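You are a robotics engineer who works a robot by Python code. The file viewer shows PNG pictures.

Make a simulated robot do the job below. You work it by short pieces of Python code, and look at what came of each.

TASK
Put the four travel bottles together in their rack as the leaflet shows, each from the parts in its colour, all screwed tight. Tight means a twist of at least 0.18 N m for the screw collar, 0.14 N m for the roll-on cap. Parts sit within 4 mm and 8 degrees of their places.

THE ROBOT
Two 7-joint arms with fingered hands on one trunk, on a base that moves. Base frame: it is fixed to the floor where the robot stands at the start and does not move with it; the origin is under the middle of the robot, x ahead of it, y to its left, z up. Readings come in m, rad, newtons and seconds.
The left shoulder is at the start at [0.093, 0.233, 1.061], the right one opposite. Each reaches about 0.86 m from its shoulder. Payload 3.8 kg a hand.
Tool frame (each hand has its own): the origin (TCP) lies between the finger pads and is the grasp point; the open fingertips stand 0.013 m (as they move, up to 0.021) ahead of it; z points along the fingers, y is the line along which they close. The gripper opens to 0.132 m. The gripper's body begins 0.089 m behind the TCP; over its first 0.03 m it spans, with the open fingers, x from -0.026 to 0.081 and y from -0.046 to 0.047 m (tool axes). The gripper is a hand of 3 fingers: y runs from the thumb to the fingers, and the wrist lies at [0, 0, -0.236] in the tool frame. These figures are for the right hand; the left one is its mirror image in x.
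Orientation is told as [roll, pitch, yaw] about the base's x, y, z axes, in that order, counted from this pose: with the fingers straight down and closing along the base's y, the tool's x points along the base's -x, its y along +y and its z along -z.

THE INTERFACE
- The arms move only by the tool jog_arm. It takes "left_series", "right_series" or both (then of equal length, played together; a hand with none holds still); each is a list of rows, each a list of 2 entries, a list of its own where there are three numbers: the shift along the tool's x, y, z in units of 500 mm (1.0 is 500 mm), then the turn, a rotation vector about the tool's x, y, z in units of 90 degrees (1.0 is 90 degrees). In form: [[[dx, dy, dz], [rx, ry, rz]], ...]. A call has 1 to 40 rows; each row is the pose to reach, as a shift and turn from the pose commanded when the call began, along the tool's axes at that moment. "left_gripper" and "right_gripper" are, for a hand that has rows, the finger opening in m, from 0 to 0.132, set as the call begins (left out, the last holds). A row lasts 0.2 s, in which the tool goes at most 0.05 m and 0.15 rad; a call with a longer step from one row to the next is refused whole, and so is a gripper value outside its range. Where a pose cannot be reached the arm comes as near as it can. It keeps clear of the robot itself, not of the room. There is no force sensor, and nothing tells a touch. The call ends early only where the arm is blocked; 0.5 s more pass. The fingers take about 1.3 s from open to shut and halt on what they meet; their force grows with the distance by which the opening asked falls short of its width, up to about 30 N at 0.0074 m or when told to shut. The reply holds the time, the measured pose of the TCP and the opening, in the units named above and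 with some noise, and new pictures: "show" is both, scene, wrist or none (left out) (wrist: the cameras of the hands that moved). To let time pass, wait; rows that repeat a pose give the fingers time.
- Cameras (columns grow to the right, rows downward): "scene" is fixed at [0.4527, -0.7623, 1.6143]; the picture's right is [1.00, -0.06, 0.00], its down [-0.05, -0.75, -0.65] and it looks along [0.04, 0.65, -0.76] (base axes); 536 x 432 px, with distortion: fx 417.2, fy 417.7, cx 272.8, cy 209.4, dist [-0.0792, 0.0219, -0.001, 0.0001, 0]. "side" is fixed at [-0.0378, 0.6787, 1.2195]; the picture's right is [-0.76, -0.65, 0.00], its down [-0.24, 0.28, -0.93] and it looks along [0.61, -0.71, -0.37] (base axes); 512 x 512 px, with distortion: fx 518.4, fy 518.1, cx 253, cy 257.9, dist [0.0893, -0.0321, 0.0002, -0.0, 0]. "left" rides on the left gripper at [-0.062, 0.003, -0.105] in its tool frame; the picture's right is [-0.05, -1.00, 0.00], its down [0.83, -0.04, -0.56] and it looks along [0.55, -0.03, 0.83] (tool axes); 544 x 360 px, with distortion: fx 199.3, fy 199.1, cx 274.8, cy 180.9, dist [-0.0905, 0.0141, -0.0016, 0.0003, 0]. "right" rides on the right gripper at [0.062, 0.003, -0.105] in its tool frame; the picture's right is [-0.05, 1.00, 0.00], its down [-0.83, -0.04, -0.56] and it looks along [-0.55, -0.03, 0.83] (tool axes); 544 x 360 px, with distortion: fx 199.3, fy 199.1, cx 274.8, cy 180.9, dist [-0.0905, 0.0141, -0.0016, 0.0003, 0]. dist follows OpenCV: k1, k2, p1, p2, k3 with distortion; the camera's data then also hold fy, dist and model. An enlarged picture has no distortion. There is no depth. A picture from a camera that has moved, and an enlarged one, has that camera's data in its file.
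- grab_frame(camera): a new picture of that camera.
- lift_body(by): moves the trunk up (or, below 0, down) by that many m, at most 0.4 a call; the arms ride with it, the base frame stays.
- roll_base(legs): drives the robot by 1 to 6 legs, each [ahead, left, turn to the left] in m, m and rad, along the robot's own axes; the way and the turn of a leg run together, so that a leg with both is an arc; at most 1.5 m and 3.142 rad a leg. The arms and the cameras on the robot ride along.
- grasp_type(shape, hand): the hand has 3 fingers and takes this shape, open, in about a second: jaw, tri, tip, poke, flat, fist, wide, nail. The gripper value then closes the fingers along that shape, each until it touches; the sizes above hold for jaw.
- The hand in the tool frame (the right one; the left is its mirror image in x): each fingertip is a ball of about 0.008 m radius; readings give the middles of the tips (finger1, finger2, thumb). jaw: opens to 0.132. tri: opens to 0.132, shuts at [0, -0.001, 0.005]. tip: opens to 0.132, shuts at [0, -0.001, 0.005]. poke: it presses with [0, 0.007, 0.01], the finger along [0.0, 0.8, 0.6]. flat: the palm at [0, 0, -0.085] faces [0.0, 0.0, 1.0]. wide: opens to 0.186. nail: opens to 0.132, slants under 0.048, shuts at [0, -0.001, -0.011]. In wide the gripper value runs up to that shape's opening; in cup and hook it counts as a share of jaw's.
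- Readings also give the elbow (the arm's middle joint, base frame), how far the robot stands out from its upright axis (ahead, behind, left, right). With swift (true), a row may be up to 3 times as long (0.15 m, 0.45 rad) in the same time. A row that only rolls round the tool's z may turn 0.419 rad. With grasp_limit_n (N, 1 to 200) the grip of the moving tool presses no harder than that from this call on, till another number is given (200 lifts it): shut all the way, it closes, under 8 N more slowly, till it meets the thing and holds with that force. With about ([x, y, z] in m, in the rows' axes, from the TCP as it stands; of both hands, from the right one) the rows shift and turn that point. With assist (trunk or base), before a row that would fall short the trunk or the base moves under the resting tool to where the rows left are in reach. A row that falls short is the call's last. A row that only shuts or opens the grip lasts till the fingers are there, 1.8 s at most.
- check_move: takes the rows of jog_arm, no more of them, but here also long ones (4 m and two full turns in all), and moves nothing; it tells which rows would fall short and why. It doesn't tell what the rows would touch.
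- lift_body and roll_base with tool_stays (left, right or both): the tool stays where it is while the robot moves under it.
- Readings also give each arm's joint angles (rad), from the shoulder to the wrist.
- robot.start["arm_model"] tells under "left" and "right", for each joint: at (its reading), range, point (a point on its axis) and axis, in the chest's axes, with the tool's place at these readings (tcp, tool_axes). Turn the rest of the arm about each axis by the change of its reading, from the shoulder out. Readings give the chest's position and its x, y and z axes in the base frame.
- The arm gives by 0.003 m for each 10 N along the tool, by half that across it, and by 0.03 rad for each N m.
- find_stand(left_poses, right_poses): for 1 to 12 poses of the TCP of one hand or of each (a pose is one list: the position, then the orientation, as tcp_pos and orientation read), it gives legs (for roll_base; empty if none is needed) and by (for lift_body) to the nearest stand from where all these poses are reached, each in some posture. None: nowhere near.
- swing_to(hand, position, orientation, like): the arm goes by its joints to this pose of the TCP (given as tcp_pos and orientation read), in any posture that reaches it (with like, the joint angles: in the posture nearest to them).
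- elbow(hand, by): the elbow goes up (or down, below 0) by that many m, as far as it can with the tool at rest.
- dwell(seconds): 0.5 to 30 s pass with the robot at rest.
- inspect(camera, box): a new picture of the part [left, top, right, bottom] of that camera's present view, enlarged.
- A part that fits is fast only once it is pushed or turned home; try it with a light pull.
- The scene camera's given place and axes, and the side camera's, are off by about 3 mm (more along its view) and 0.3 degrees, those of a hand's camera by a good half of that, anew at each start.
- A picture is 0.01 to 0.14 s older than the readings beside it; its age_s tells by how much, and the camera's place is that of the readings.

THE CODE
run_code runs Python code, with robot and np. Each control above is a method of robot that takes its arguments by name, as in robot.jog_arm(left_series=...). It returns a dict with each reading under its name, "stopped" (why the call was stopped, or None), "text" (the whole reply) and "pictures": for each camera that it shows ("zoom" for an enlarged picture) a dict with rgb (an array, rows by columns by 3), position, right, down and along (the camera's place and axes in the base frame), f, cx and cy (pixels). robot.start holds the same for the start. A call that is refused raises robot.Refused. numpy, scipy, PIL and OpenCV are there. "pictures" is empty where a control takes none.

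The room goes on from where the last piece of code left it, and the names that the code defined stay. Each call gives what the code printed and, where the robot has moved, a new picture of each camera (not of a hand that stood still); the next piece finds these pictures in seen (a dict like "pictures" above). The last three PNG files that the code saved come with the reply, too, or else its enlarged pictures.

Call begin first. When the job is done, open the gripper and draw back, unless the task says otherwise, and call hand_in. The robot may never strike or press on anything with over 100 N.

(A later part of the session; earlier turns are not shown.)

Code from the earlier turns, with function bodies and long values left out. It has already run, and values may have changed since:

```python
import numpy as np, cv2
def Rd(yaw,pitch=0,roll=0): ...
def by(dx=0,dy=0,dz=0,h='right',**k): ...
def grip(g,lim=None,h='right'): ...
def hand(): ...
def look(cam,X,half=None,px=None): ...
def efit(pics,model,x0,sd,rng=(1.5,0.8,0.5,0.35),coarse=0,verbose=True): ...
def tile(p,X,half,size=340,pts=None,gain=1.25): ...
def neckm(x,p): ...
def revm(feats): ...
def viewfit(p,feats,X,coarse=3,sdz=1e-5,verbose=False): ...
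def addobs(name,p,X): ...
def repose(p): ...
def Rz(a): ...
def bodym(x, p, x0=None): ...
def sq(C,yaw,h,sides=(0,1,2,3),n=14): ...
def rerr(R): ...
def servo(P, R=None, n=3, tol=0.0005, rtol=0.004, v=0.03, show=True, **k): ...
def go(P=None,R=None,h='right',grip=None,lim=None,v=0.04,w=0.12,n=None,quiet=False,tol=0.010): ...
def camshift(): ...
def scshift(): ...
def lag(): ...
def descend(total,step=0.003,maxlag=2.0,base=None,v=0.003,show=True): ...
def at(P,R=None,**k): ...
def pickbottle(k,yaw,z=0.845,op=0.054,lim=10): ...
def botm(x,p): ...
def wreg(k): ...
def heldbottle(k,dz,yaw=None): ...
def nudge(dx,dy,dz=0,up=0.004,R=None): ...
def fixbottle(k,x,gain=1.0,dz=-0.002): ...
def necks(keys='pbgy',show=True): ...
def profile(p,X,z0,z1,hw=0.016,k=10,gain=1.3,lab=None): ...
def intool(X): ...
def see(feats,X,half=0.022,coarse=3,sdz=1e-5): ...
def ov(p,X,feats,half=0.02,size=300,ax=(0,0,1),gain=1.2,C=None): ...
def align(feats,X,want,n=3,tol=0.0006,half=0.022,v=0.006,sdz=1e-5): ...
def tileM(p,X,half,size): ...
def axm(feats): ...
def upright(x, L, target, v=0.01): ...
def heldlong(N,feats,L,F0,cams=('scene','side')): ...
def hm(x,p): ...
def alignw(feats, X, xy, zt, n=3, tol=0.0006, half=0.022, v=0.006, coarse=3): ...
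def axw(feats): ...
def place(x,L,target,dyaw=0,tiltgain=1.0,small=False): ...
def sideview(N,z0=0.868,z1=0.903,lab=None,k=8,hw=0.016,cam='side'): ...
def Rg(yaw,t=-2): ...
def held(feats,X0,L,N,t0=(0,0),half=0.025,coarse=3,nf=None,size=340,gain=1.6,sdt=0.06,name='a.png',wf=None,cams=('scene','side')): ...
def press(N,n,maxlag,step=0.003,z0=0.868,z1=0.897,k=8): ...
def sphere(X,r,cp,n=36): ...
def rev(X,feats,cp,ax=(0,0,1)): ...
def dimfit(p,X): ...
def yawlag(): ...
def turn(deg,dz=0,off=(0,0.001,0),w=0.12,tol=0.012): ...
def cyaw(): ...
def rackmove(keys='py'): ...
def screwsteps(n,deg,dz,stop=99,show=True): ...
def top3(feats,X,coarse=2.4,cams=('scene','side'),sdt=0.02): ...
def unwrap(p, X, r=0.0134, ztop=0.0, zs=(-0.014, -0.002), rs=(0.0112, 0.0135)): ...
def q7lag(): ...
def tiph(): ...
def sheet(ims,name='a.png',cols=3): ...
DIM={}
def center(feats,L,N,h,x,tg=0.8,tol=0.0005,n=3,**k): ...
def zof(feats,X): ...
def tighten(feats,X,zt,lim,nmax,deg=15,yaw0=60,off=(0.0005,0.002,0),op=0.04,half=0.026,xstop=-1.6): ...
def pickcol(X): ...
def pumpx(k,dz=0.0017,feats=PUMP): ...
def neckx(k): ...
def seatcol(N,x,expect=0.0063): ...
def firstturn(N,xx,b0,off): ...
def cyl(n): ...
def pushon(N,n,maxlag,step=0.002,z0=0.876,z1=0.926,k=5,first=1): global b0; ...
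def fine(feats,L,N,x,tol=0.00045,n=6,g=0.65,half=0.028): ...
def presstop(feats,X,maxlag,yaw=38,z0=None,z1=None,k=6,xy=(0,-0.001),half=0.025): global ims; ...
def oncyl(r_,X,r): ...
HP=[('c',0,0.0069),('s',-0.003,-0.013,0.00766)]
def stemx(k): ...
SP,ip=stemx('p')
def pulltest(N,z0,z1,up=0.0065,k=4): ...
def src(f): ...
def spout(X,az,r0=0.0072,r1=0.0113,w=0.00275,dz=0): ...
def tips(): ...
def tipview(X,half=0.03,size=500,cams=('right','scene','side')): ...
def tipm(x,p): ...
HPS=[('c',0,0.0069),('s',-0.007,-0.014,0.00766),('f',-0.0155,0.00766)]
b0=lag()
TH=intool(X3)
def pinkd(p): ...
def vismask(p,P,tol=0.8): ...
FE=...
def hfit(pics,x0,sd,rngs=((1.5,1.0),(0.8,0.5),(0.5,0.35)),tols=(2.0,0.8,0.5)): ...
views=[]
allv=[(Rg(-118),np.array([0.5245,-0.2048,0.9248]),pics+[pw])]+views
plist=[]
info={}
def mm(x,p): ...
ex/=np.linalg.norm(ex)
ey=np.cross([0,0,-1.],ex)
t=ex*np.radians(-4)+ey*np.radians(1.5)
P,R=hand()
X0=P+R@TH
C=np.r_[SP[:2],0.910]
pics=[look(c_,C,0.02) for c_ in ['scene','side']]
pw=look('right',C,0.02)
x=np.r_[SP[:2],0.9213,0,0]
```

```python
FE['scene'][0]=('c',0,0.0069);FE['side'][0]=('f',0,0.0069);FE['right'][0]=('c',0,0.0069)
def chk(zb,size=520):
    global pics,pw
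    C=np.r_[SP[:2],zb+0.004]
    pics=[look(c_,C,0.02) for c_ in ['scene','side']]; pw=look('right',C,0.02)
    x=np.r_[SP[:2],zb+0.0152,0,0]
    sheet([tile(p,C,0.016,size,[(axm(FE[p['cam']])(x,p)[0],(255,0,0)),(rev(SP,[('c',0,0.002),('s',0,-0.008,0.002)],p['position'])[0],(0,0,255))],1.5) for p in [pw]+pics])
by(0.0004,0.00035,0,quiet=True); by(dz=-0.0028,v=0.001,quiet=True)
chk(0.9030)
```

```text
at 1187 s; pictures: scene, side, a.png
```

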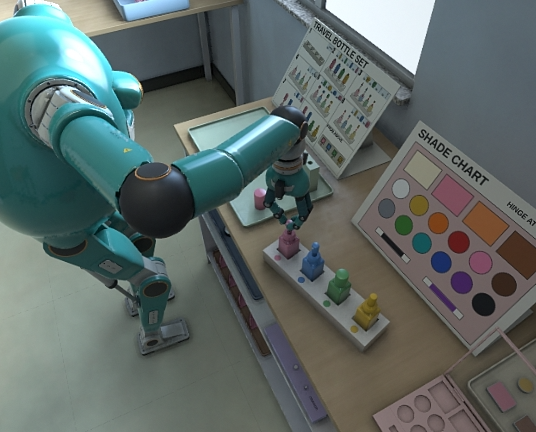

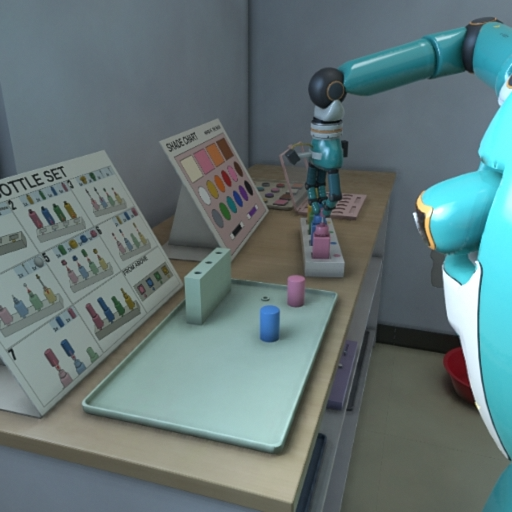

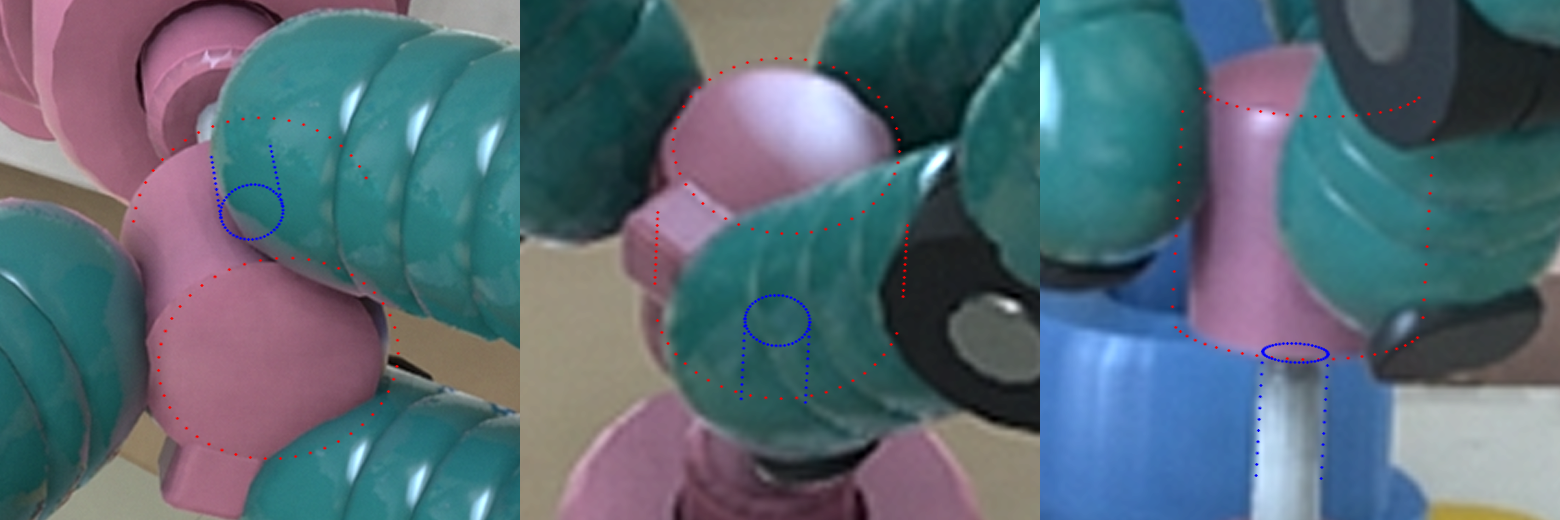

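```python
by(0.0007,0.00045,0,quiet=True)
chk(0.9030)
```

```text
at 1187 s; pictures: scene, side, a.png
```

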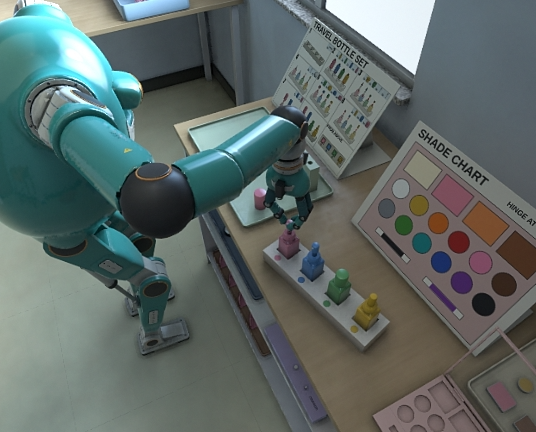

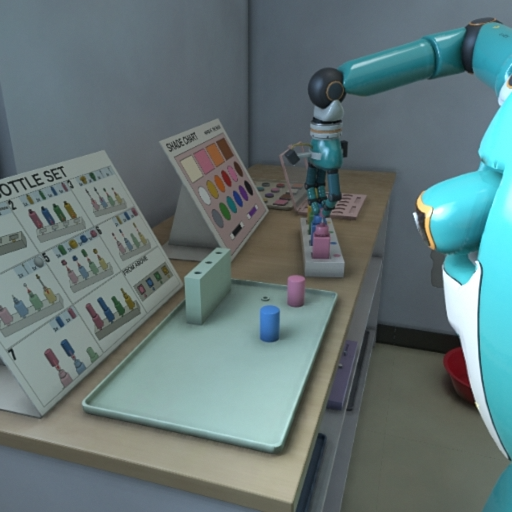

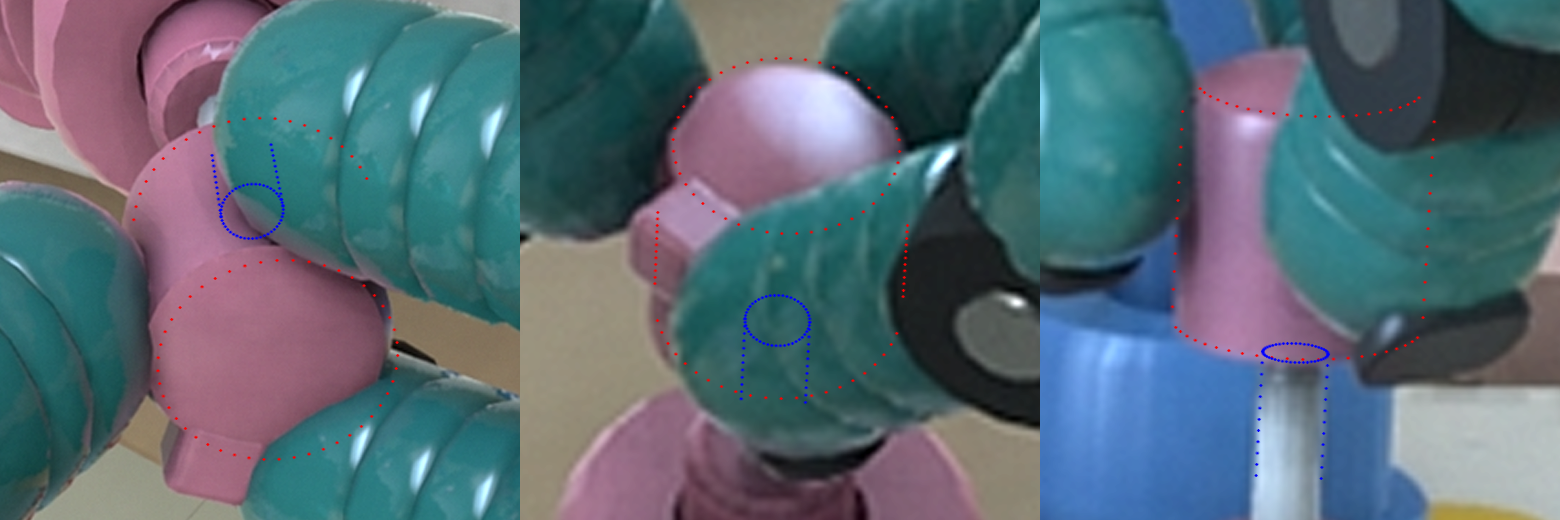

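```python
by(0.00015,0.0,0,quiet=True)
pushon(SP,5,3.0,z0=0.880,z1=0.922,k=7,first=0)
```

```text
2.0 [0.6 1.2 0.4] 4.0 [0.5 1.4 0.8] 6.0 [-0.2  0.7  1.5] 8.0 [-0.   0.9  3.1] [[0.0116, 0.0098, 0.0048], [-0.0121, 0.0089, 0.0056], [0.0005, -0.0091, 0.0034]]
at 1192 s; pictures: scene, right, side, b.png
```

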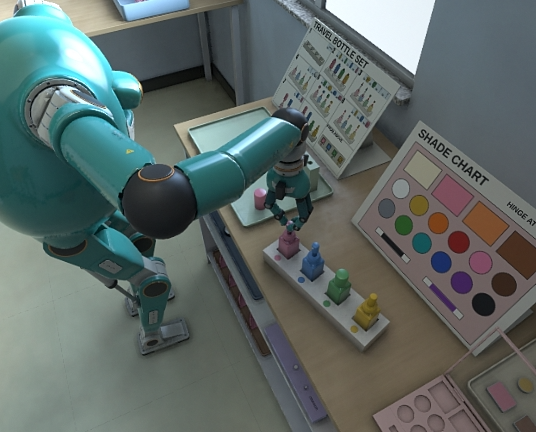

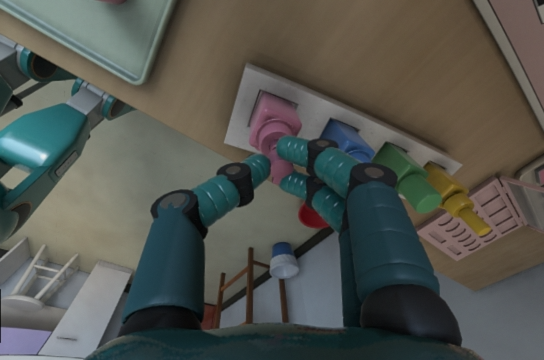

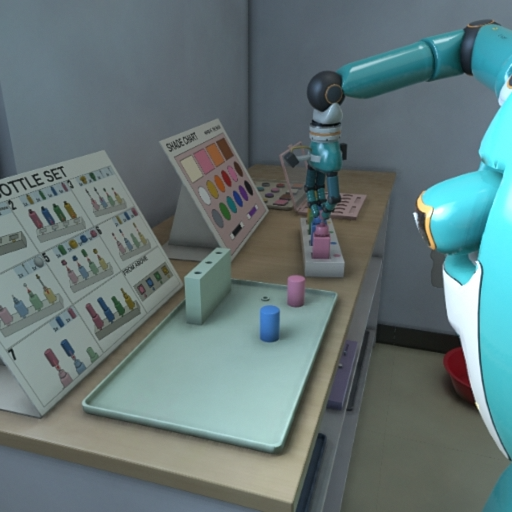

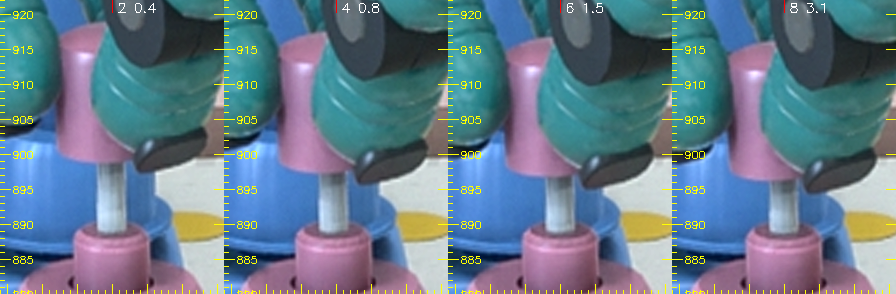

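```python
grip(0.0,18)
ims=[sideview(SP,0.880,0.922,lab='0',k=7)]
for i in range(4):
    by(dz=-0.0015,v=0.001,quiet=True,tol=0.025); l=lag()-b0; print(l.round(1))
    ims.append(sideview(SP,0.880,0.922,lab='%.1f'%l[2],k=7))
    if l[2]>5.5: break
sheet(ims,'b.png',cols=7)
chk(0.896)
```

```text
open 0.0045 [[0.0121, 0.0088, 0.0052], [-0.0121, 0.0089, 0.0056], [0.0002, -0.0078, 0.0029]]
[-0.2  0.4  2.8]
[-0.8  1.2  4. ]
[-0.4  0.5  4.8]
[-0.1  1.1  3.3]
at 1195 s; pictures: scene, right, side, b.png, a.png
```

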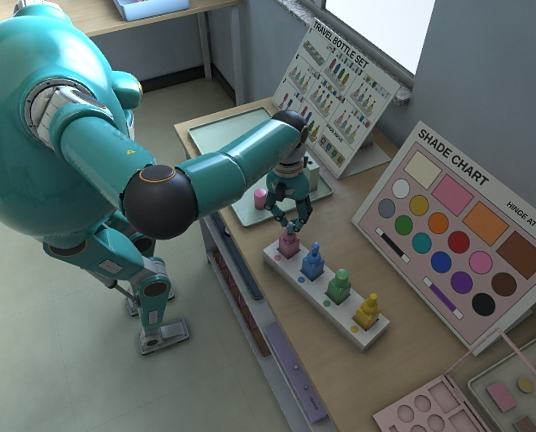

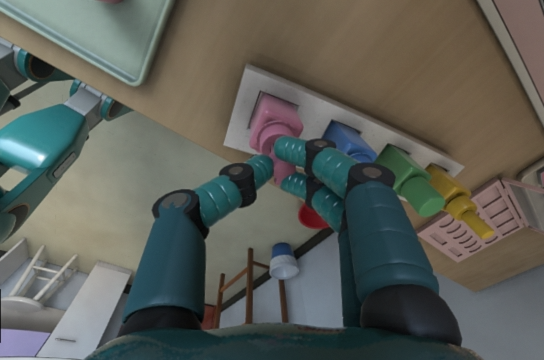

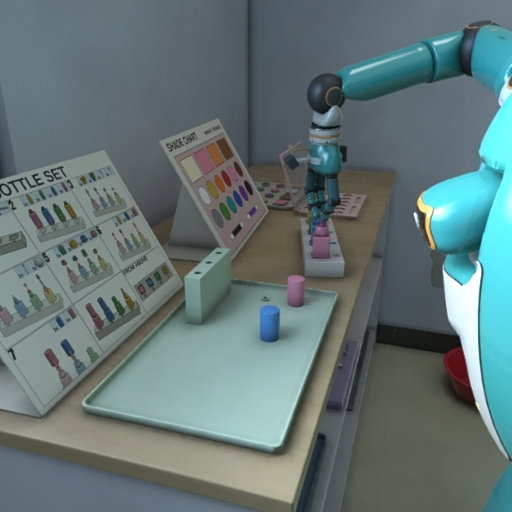

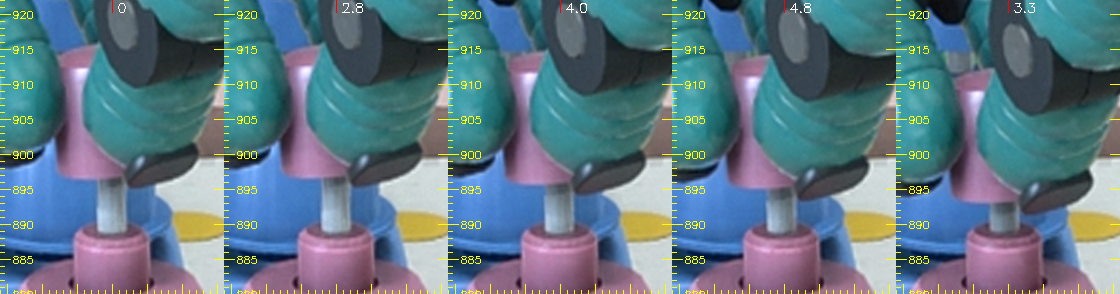

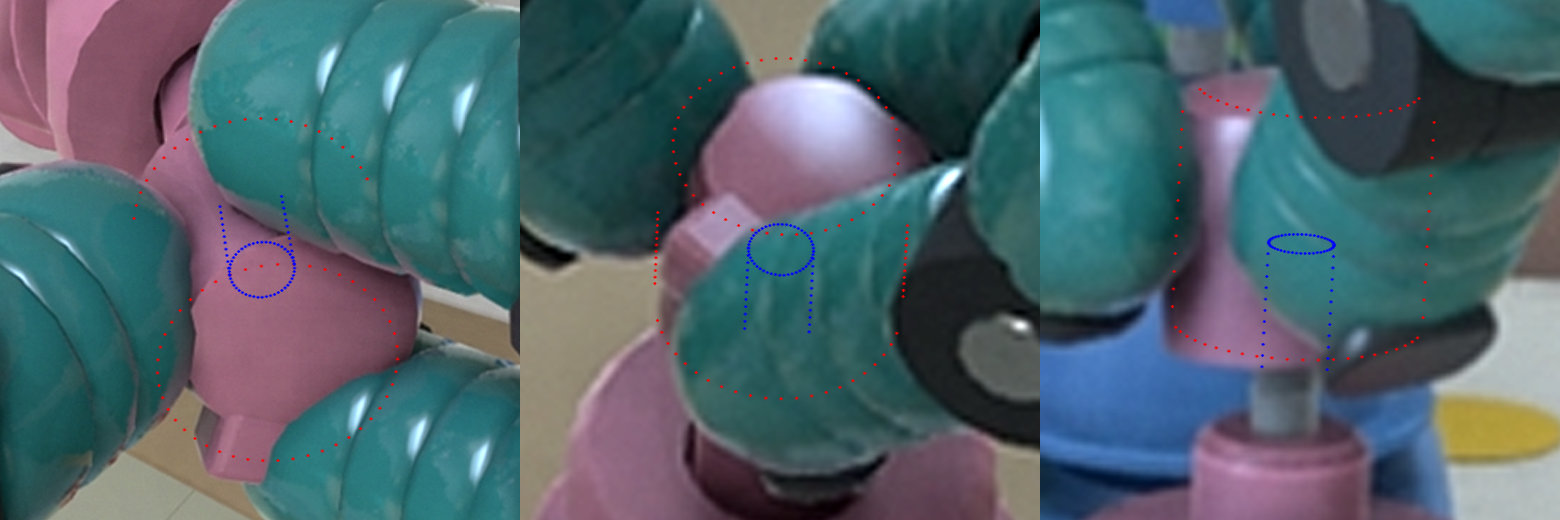

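```python
by(-0.0009,0.0006,0,quiet=True)
ims=[sideview(SP,0.880,0.922,lab='0',k=7)]
for i in range(2):
    by(dz=-0.0015,v=0.001,quiet=True,tol=0.025); l=lag()-b0; print(l.round(1))
    ims.append(sideview(SP,0.880,0.922,lab='%.1f'%l[2],k=7))
    if l[2]>5.5: break
sheet(ims,'b.png',cols=7)
chk(0.894)
```

```text
[-0.1  1.   4.4]
[0.6 0.9 5.4]
at 1197 s; pictures: scene, side, b.png, a.png
```

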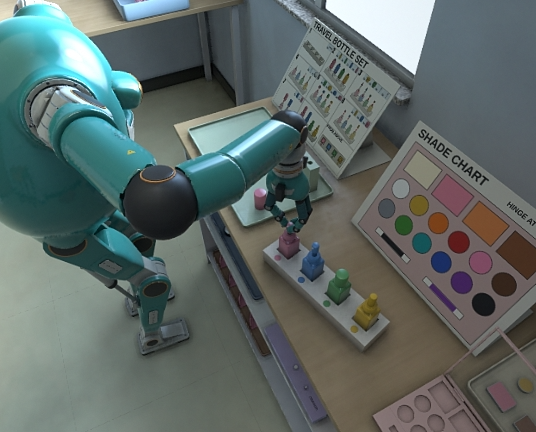

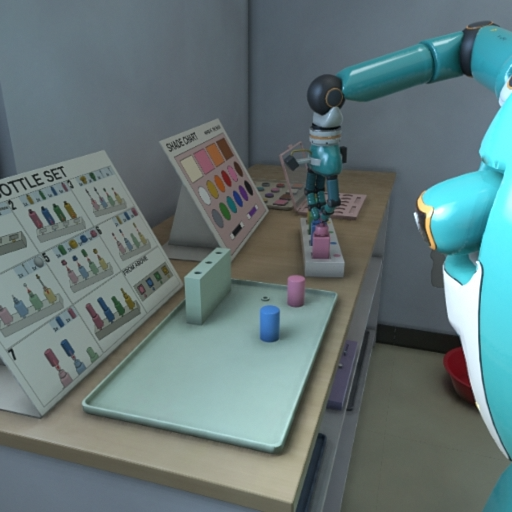

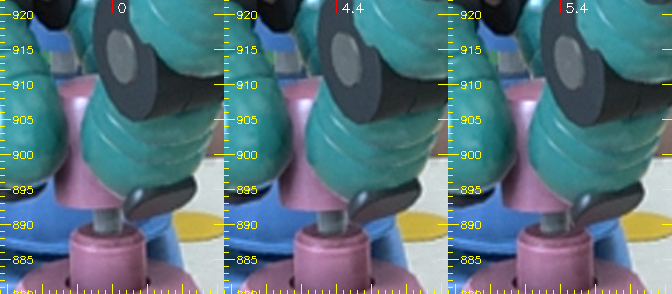

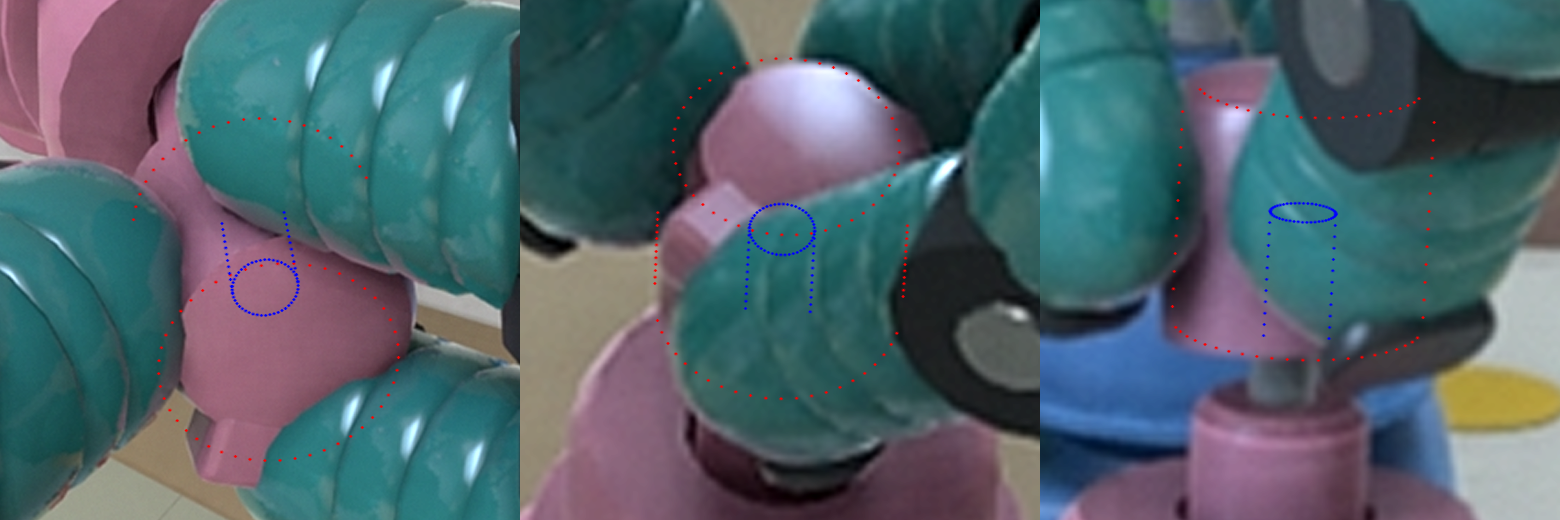

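```python
by(dz=0.004,v=0.001,quiet=True,tol=0.02)
grip(0.0,8)
ims=[sideview(SP,0.870,0.922,lab='rest',k=7,hw=0.022)]; print(lag()-b0)
by(dz=0.0035,v=0.001,quiet=True); ims.append(sideview(SP,0.870,0.922,lab='pull',k=7,hw=0.022)); print(lag()-b0)
by(dz=-0.003,v=0.001,quiet=True); ims.append(sideview(SP,0.870,0.922,lab='back',k=7,hw=0.022)); print(lag()-b0)
sheet(ims,'b.png')
```

```text
open 0.0043 [[0.0119, 0.0086, 0.0054], [-0.0123, 0.01, 0.0051], [-0.0003, -0.0097, 0.0025]]
[-0.0033  0.7459  3.3138]
[-0.6146  0.9833  1.4854]
[-0.5476  0.6942  3.1946]
at 1202 s; pictures: scene, side, b.png
```

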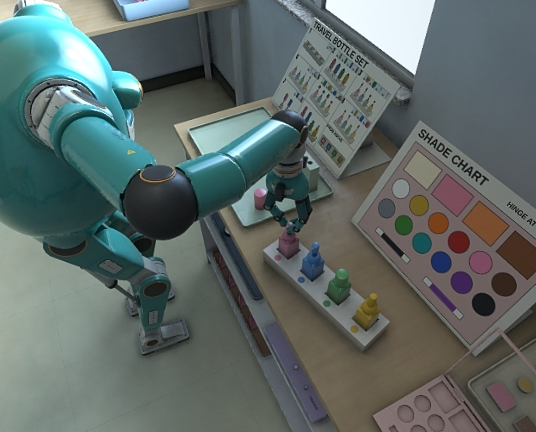

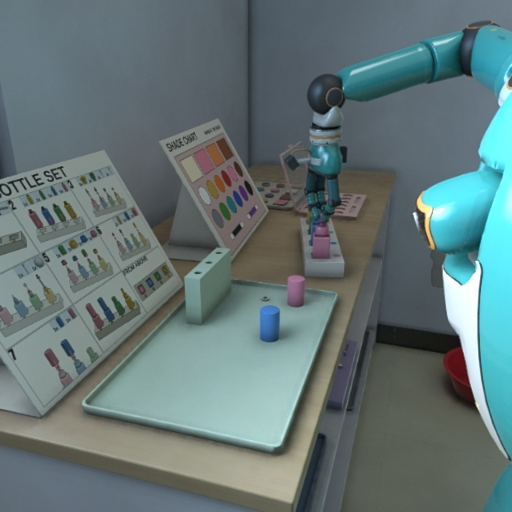

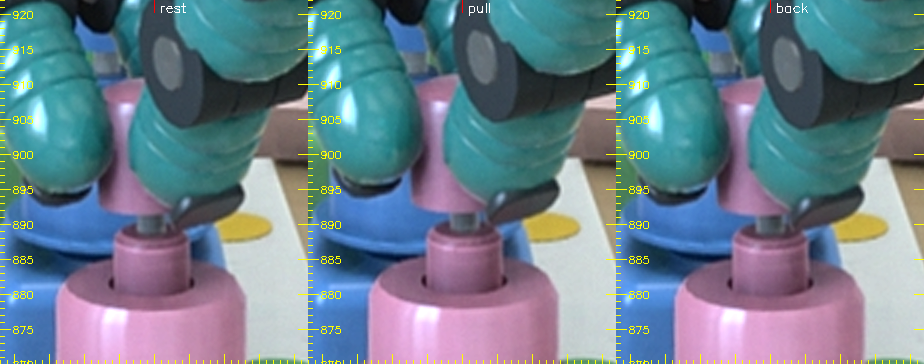

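```python
ims=[]
by(dz=0.005,v=0.001,quiet=True); ims.append(sideview(SP,0.860,0.922,lab='pull',k=6,hw=0.022)); print(lag()-b0)
by(dz=0.0025,v=0.001,quiet=True); ims.append(sideview(SP,0.860,0.922,lab='pull2',k=6,hw=0.022)); print(lag()-b0)
by(dz=-0.0045,v=0.001,quiet=True); ims.append(sideview(SP,0.860,0.922,lab='back',k=6,hw=0.022)); print(lag()-b0)
sheet(ims,'b.png')
```

```text
[-1.0913  0.4067  1.4866]
[-0.1446  0.6612  0.5303]
[0.1305 0.8408 1.88  ]
at 1206 s; pictures: scene, side, b.png
```

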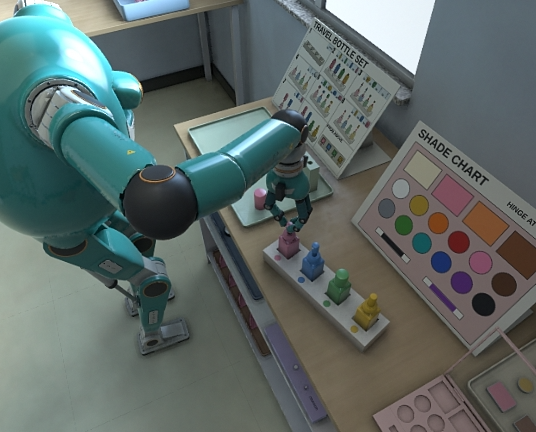

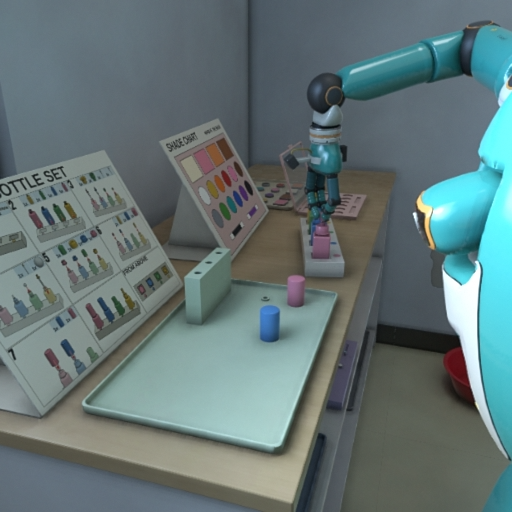

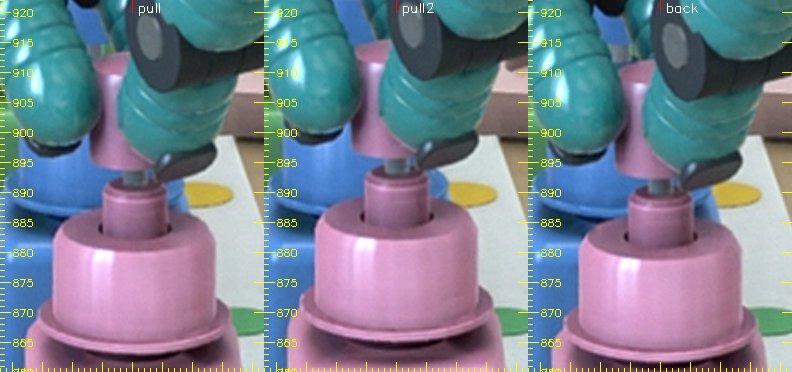

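```python
by(dz=-0.0012,v=0.001,quiet=True)
grip(0.03,8)
by(dz=0.035,v=0.01,quiet=True)
at([SP[0],SP[1],0.95],Rd(-40)); at([SP[0],SP[1],0.94],Rd(38))
XH=np.r_[SP[:2],0.9095]
x,pics=top3([('c',0,0.0069),('s',-0.007,-0.014,0.00766),('f',-0.0152,0.00766)],XH); XH=x[:3].copy()
p,Xw=see(HP,XH)
sheet([tile(q,XH-[0,0,0.008],0.022,500,[(axm(HPS)(x,q)[0],(255,0,0)),(spout(XH,217.9),(0,0,255))],1.5) for q in pics]+[tile(p,Xw,0.02,500,[(rev(Xw,HP,p['position'])[0],(255,0,0)),(spout(Xw,217.9),(0,0,255))],1.6)])
```

```text
open 0.0296 [[0.0123, 0.0232, 0.0055], [-0.0121, 0.0243, 0.0049], [0.0002, -0.0243, 0.0031]]
fit [ 526.06 -205.43  908.62   38.86  -18.73] inl [0.83, 0.8]
fit [ 525.36 -206.44  908.62] inl [0.68]
  in tool [ 0.3 -1.3 32. ]
at 1216 s; pictures: scene, right, side, a.png
```

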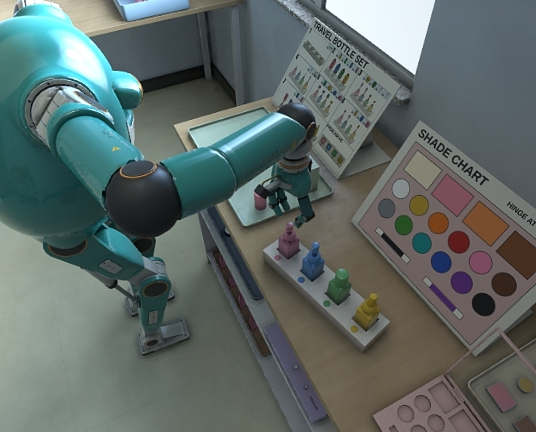

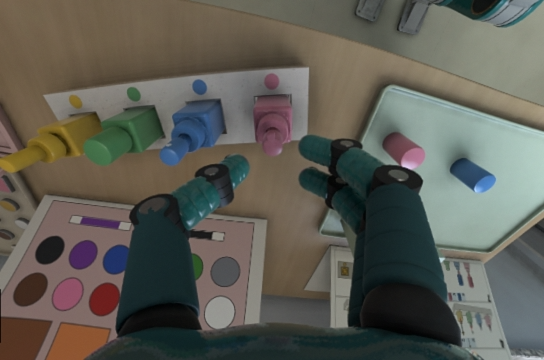

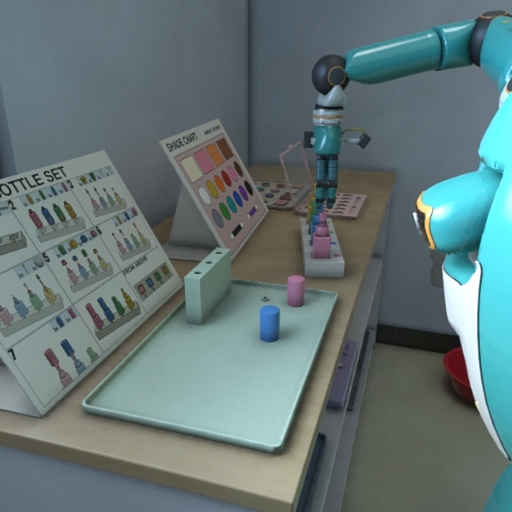

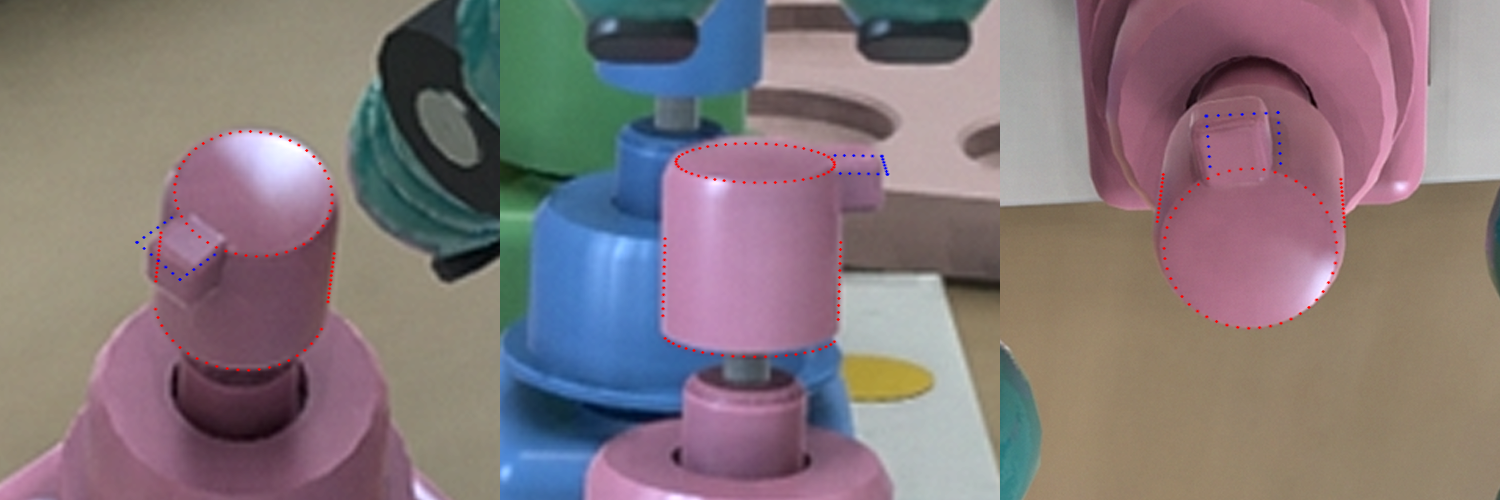

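```python
def spm(x,p,r1=0.0109,w=0.00265):
    az=x[3]; u=np.array([np.cos(az),np.sin(az),0]); v=np.array([-u[1],u[0],0]); X=x[:3]
    P1,T1=rev(X,[('c',0,0.0069)],p['position']); k=((P1-X)@u)<0.0055
    P2=np.array([X+u*r+v*s*w+[0,0,-0.0003] for r in np.linspace(0.0068,0.0102,8) for s in (-1,1)])
    return np.vstack([P1[k],P2]),np.vstack([T1[k],np.tile(u,(len(P2),1))])
at([Xw[0],Xw[1],0.925],Rd(38),v=0.01)
p,Xw=see(HP,Xw)
xs=efit([p],spm,np.r_[Xw,np.radians(221)],[.001,.001,1e-5,0.15],rng=(0.6,0.4,0.3)); print(np.degrees(xs[3]))
sheet([tile(p,Xw,0.015,800,spm(xs,p)[0],1.8)])
```

```text
fit [ 525.5  -204.52  908.62] inl [0.79]
  in tool [-1.2 -0.3 15.8]
fit [ 525.51 -204.52  908.62 3844.  ] inl [0.91]
220.24474469582128
at 1217 s; pictures: scene, right, side, a.png
```

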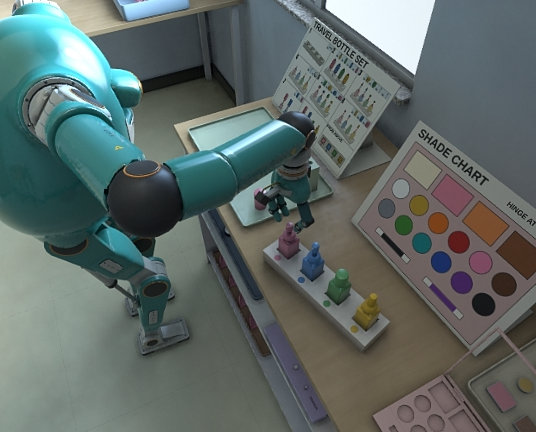

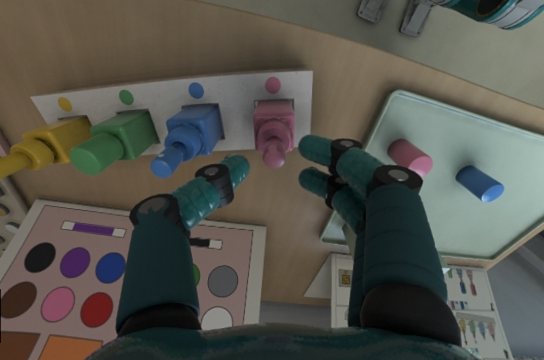

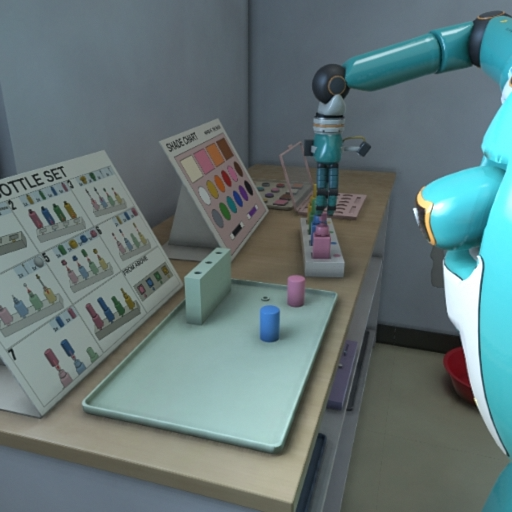

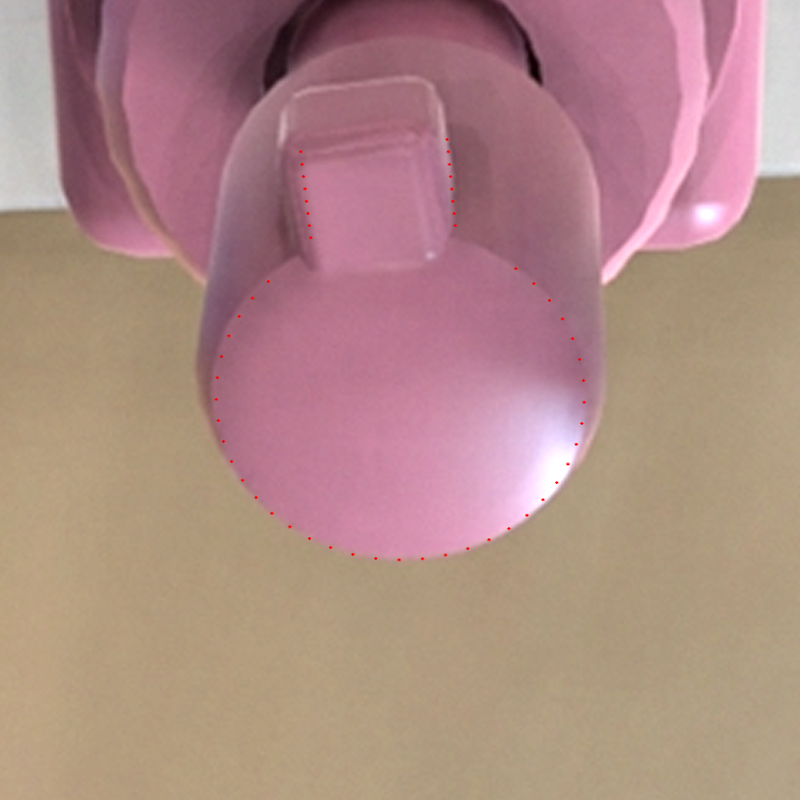

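```python
go(R=Rg(14),quiet=True)
grip(0.026,10)
p,Xw=alignw(HP,Xw,[0,0.004],0.9105,n=3,v=0.003)
grip(0.0,10)
def spv(lab=''):
    p=look('right',Xw,0.022); X=viewfit(p,[('c',0,0.0069)],Xw,2,1e-5); print(intool(X))
    return tile(p,X,0.016,480,[(rev(X,[('c',0,0.0069)],p['position'])[0],(255,0,0)),(spout(X,217.9,r1=0.0109),(0,0,255))],1.8)
ims=[spv()]
for i in range(2):
    turn(-3,off=(0,0.004,0),w=0.03); ims.append(spv())
sheet(ims)
```

```text
open 0.0245 [[0.0119, 0.0195, 0.0037], [-0.0124, 0.0178, 0.0058], [0.0001, -0.0185, 0.0028]]
fit [ 525.98 -204.16  908.62] inl [0.64]
  in tool [-1.   0.  16.9]
   e [  1.8  -3.1 -14.8]
fit [ 524.95 -204.65  908.62] inl [0.85]
  in tool [0.7 3.9 1.1]
   e [-0.7 -0.2  0.7]
fit [ 525.45 -204.86  908.62] inl [0.82]
  in tool [0.2 3.9 2.6]
   e [-0.2 -0.1 -1.1]
fit [ 524.2  -204.72  908.62] inl [0.85]
  in tool [0.1 3.5 1.1]
   e [ 0.  -0.5 -0.5]
open 0.0035 [[0.012, 0.0099, 0.004], [-0.0123, 0.0105, 0.0058], [-0.0004, -0.0115, 0.0038]]
[-0.001   0.0023  0.0022]
[-0.001   0.0026  0.0016]
[-0.0006  0.0026  0.0007]
at 1227 s; pictures: scene, right, side, a.png
```

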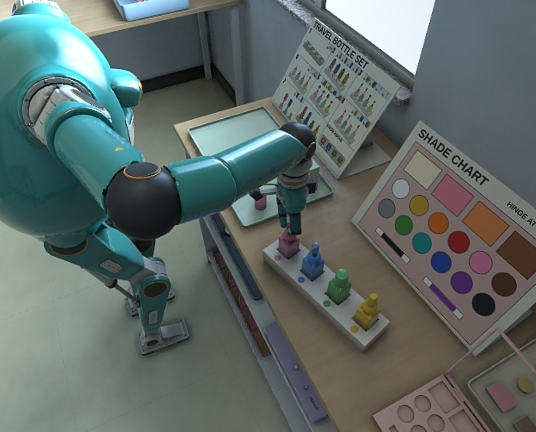

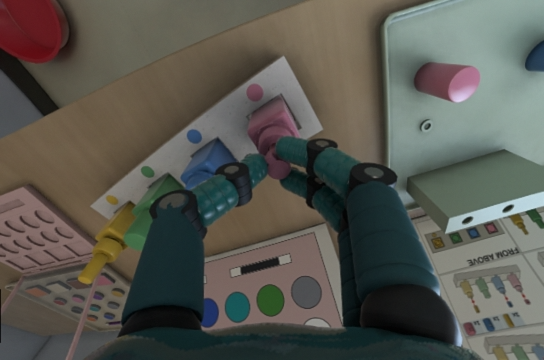

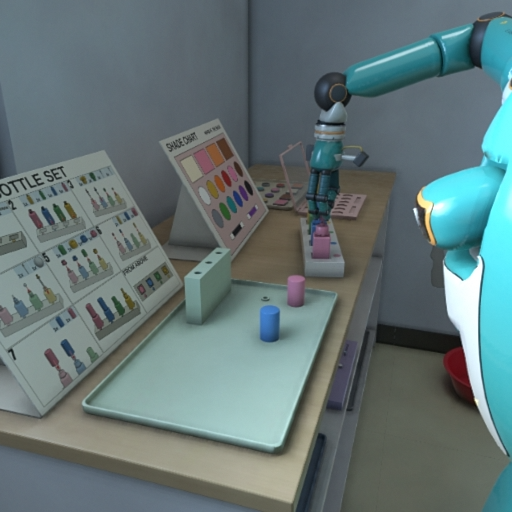

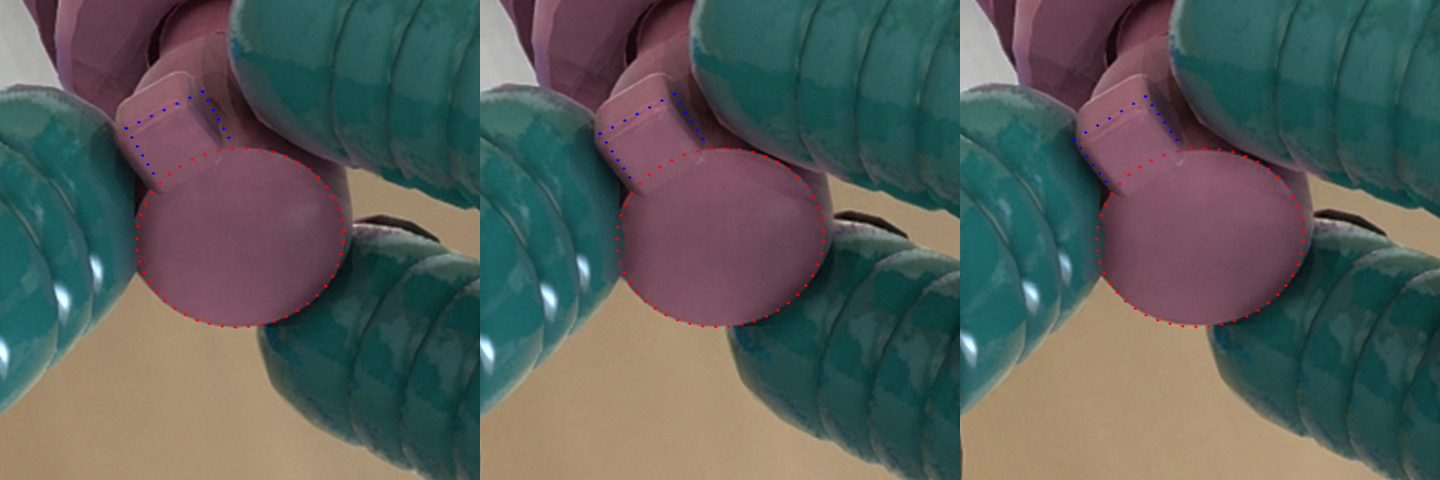

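```python
b0=lag(); by(dz=-0.004,v=0.001,quiet=True); print(lag()-b0); by(dz=0.003,v=0.001,quiet=True)
grip(0.03,10)
by(dz=0.016,v=0.006,quiet=True)
at([Xw[0],Xw[1],0.927],Rd(38),v=0.01)
p,Xw=see(HP,Xw)
x,pics=top3([('c',0,0.0069),('s',-0.007,-0.014,0.00766),('f',-0.0152,0.00766)],XH); XH=x[:3].copy()
p2=look('right',Xw-[0,0,0.03],0.05)
sheet([tile(p,Xw,0.016,500,[(rev(Xw,HP,p['position'])[0],(255,0,0)),(spout(Xw,217.9,r1=0.0109),(0,0,255))],1.8),tile(p2,Xw-[0,0,0.03],0.05,500,None,1.5),tile(pics[1],XH-[0,0,0.008],0.022,500,[(axm(HPS)(x,pics[1])[0],(255,0,0))],1.5)])
```

```text
[ 0.139  -0.4883  3.5445]
open 0.0299 [[0.0115, 0.0234, 0.0059], [-0.0114, 0.0245, 0.0049], [-0.0003, -0.0239, 0.0043]]
fit [ 525.16 -204.93  908.62] inl [0.83]
  in tool [-0.2 -1.9 17.2]
fit [ 526.24 -205.28  908.81   45.58  -21.49] inl [0.76, 0.89]
at 1235 s; pictures: scene, right, side, a.png
```

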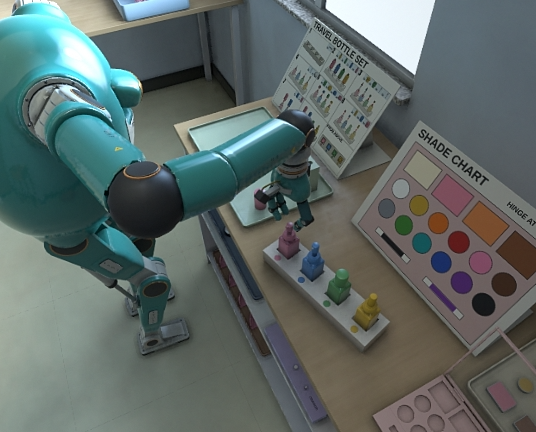

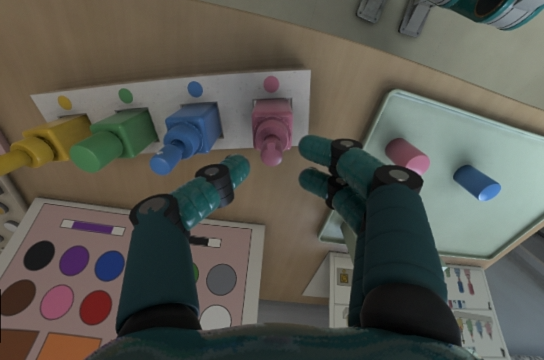

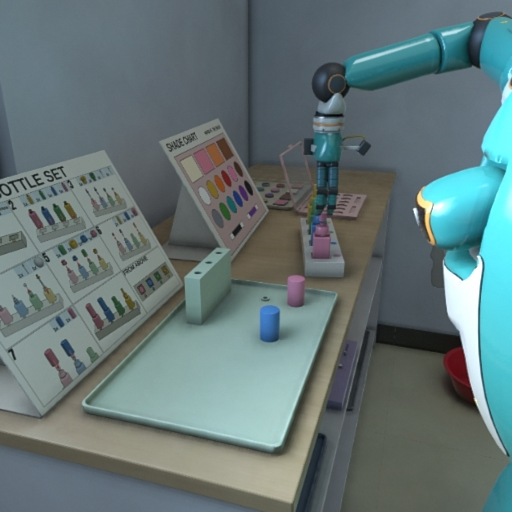

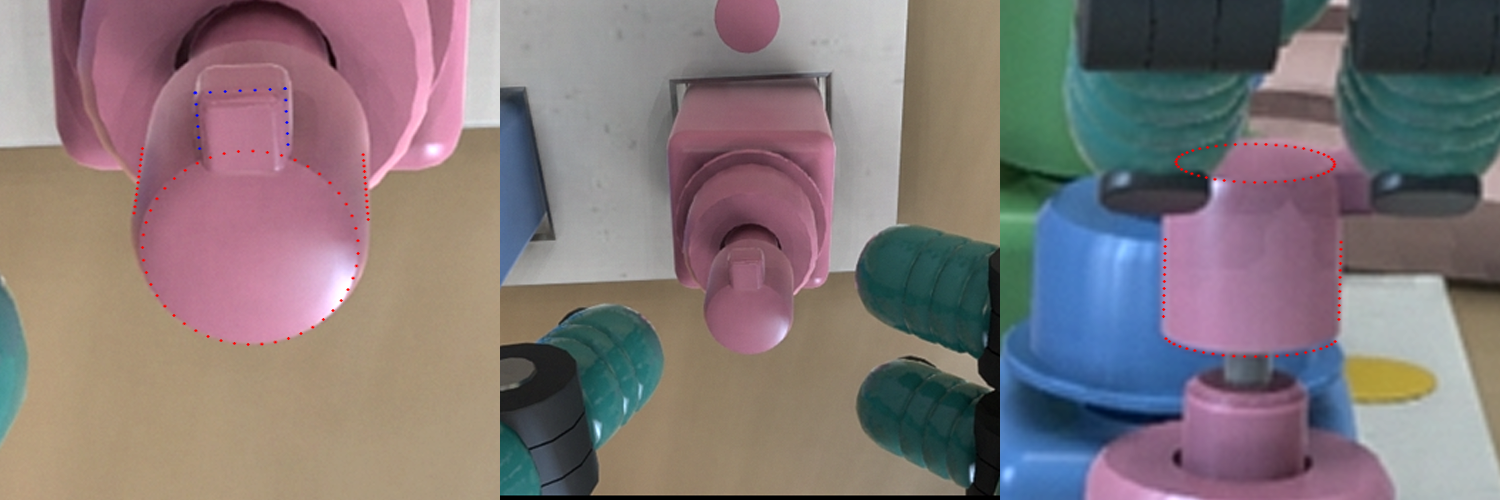

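```python
by(dz=0.045,v=0.02,quiet=True)
FB,FBW,LB=cyl('overb'); XO=DIM['overb'][:3].copy()
at([XO[0],XO[1],0.95],Rg(0),grip=0.06)
at([XO[0],XO[1],0.865])
p,XO=alignw(FBW,XO,[0,0.0015],0.85,n=2,half=0.04)
pr=look('side',[0.53,-0.01,0.785],0.05)
sheet([ov(p,XO,FBW,0.04,500),ov(look('side',XO,0.04),XO,FB,0.04,500,C=XO-[0,0,0.025]),tile(pr,[0.53,-0.01,0.785],0.04,500)])
```

```text
fit [424.51  92.01 833.96] inl [0.87]
  in tool [ 0.1 -0.3 28.9]
   e [ -0.1  -0.9 -13.6]
fit [425.61  91.69 833.95] inl [0.88]
  in tool [-0.6 -0.  16.9]
   e [ 0.6 -1.  -1.2]
fit [425.01  92.36 833.95] inl [0.85]
  in tool [ 0.7  1.1 15.8]
   e [-0.6  0.1  0.3]
at 1243 s; pictures: scene, right, side, a.png
```

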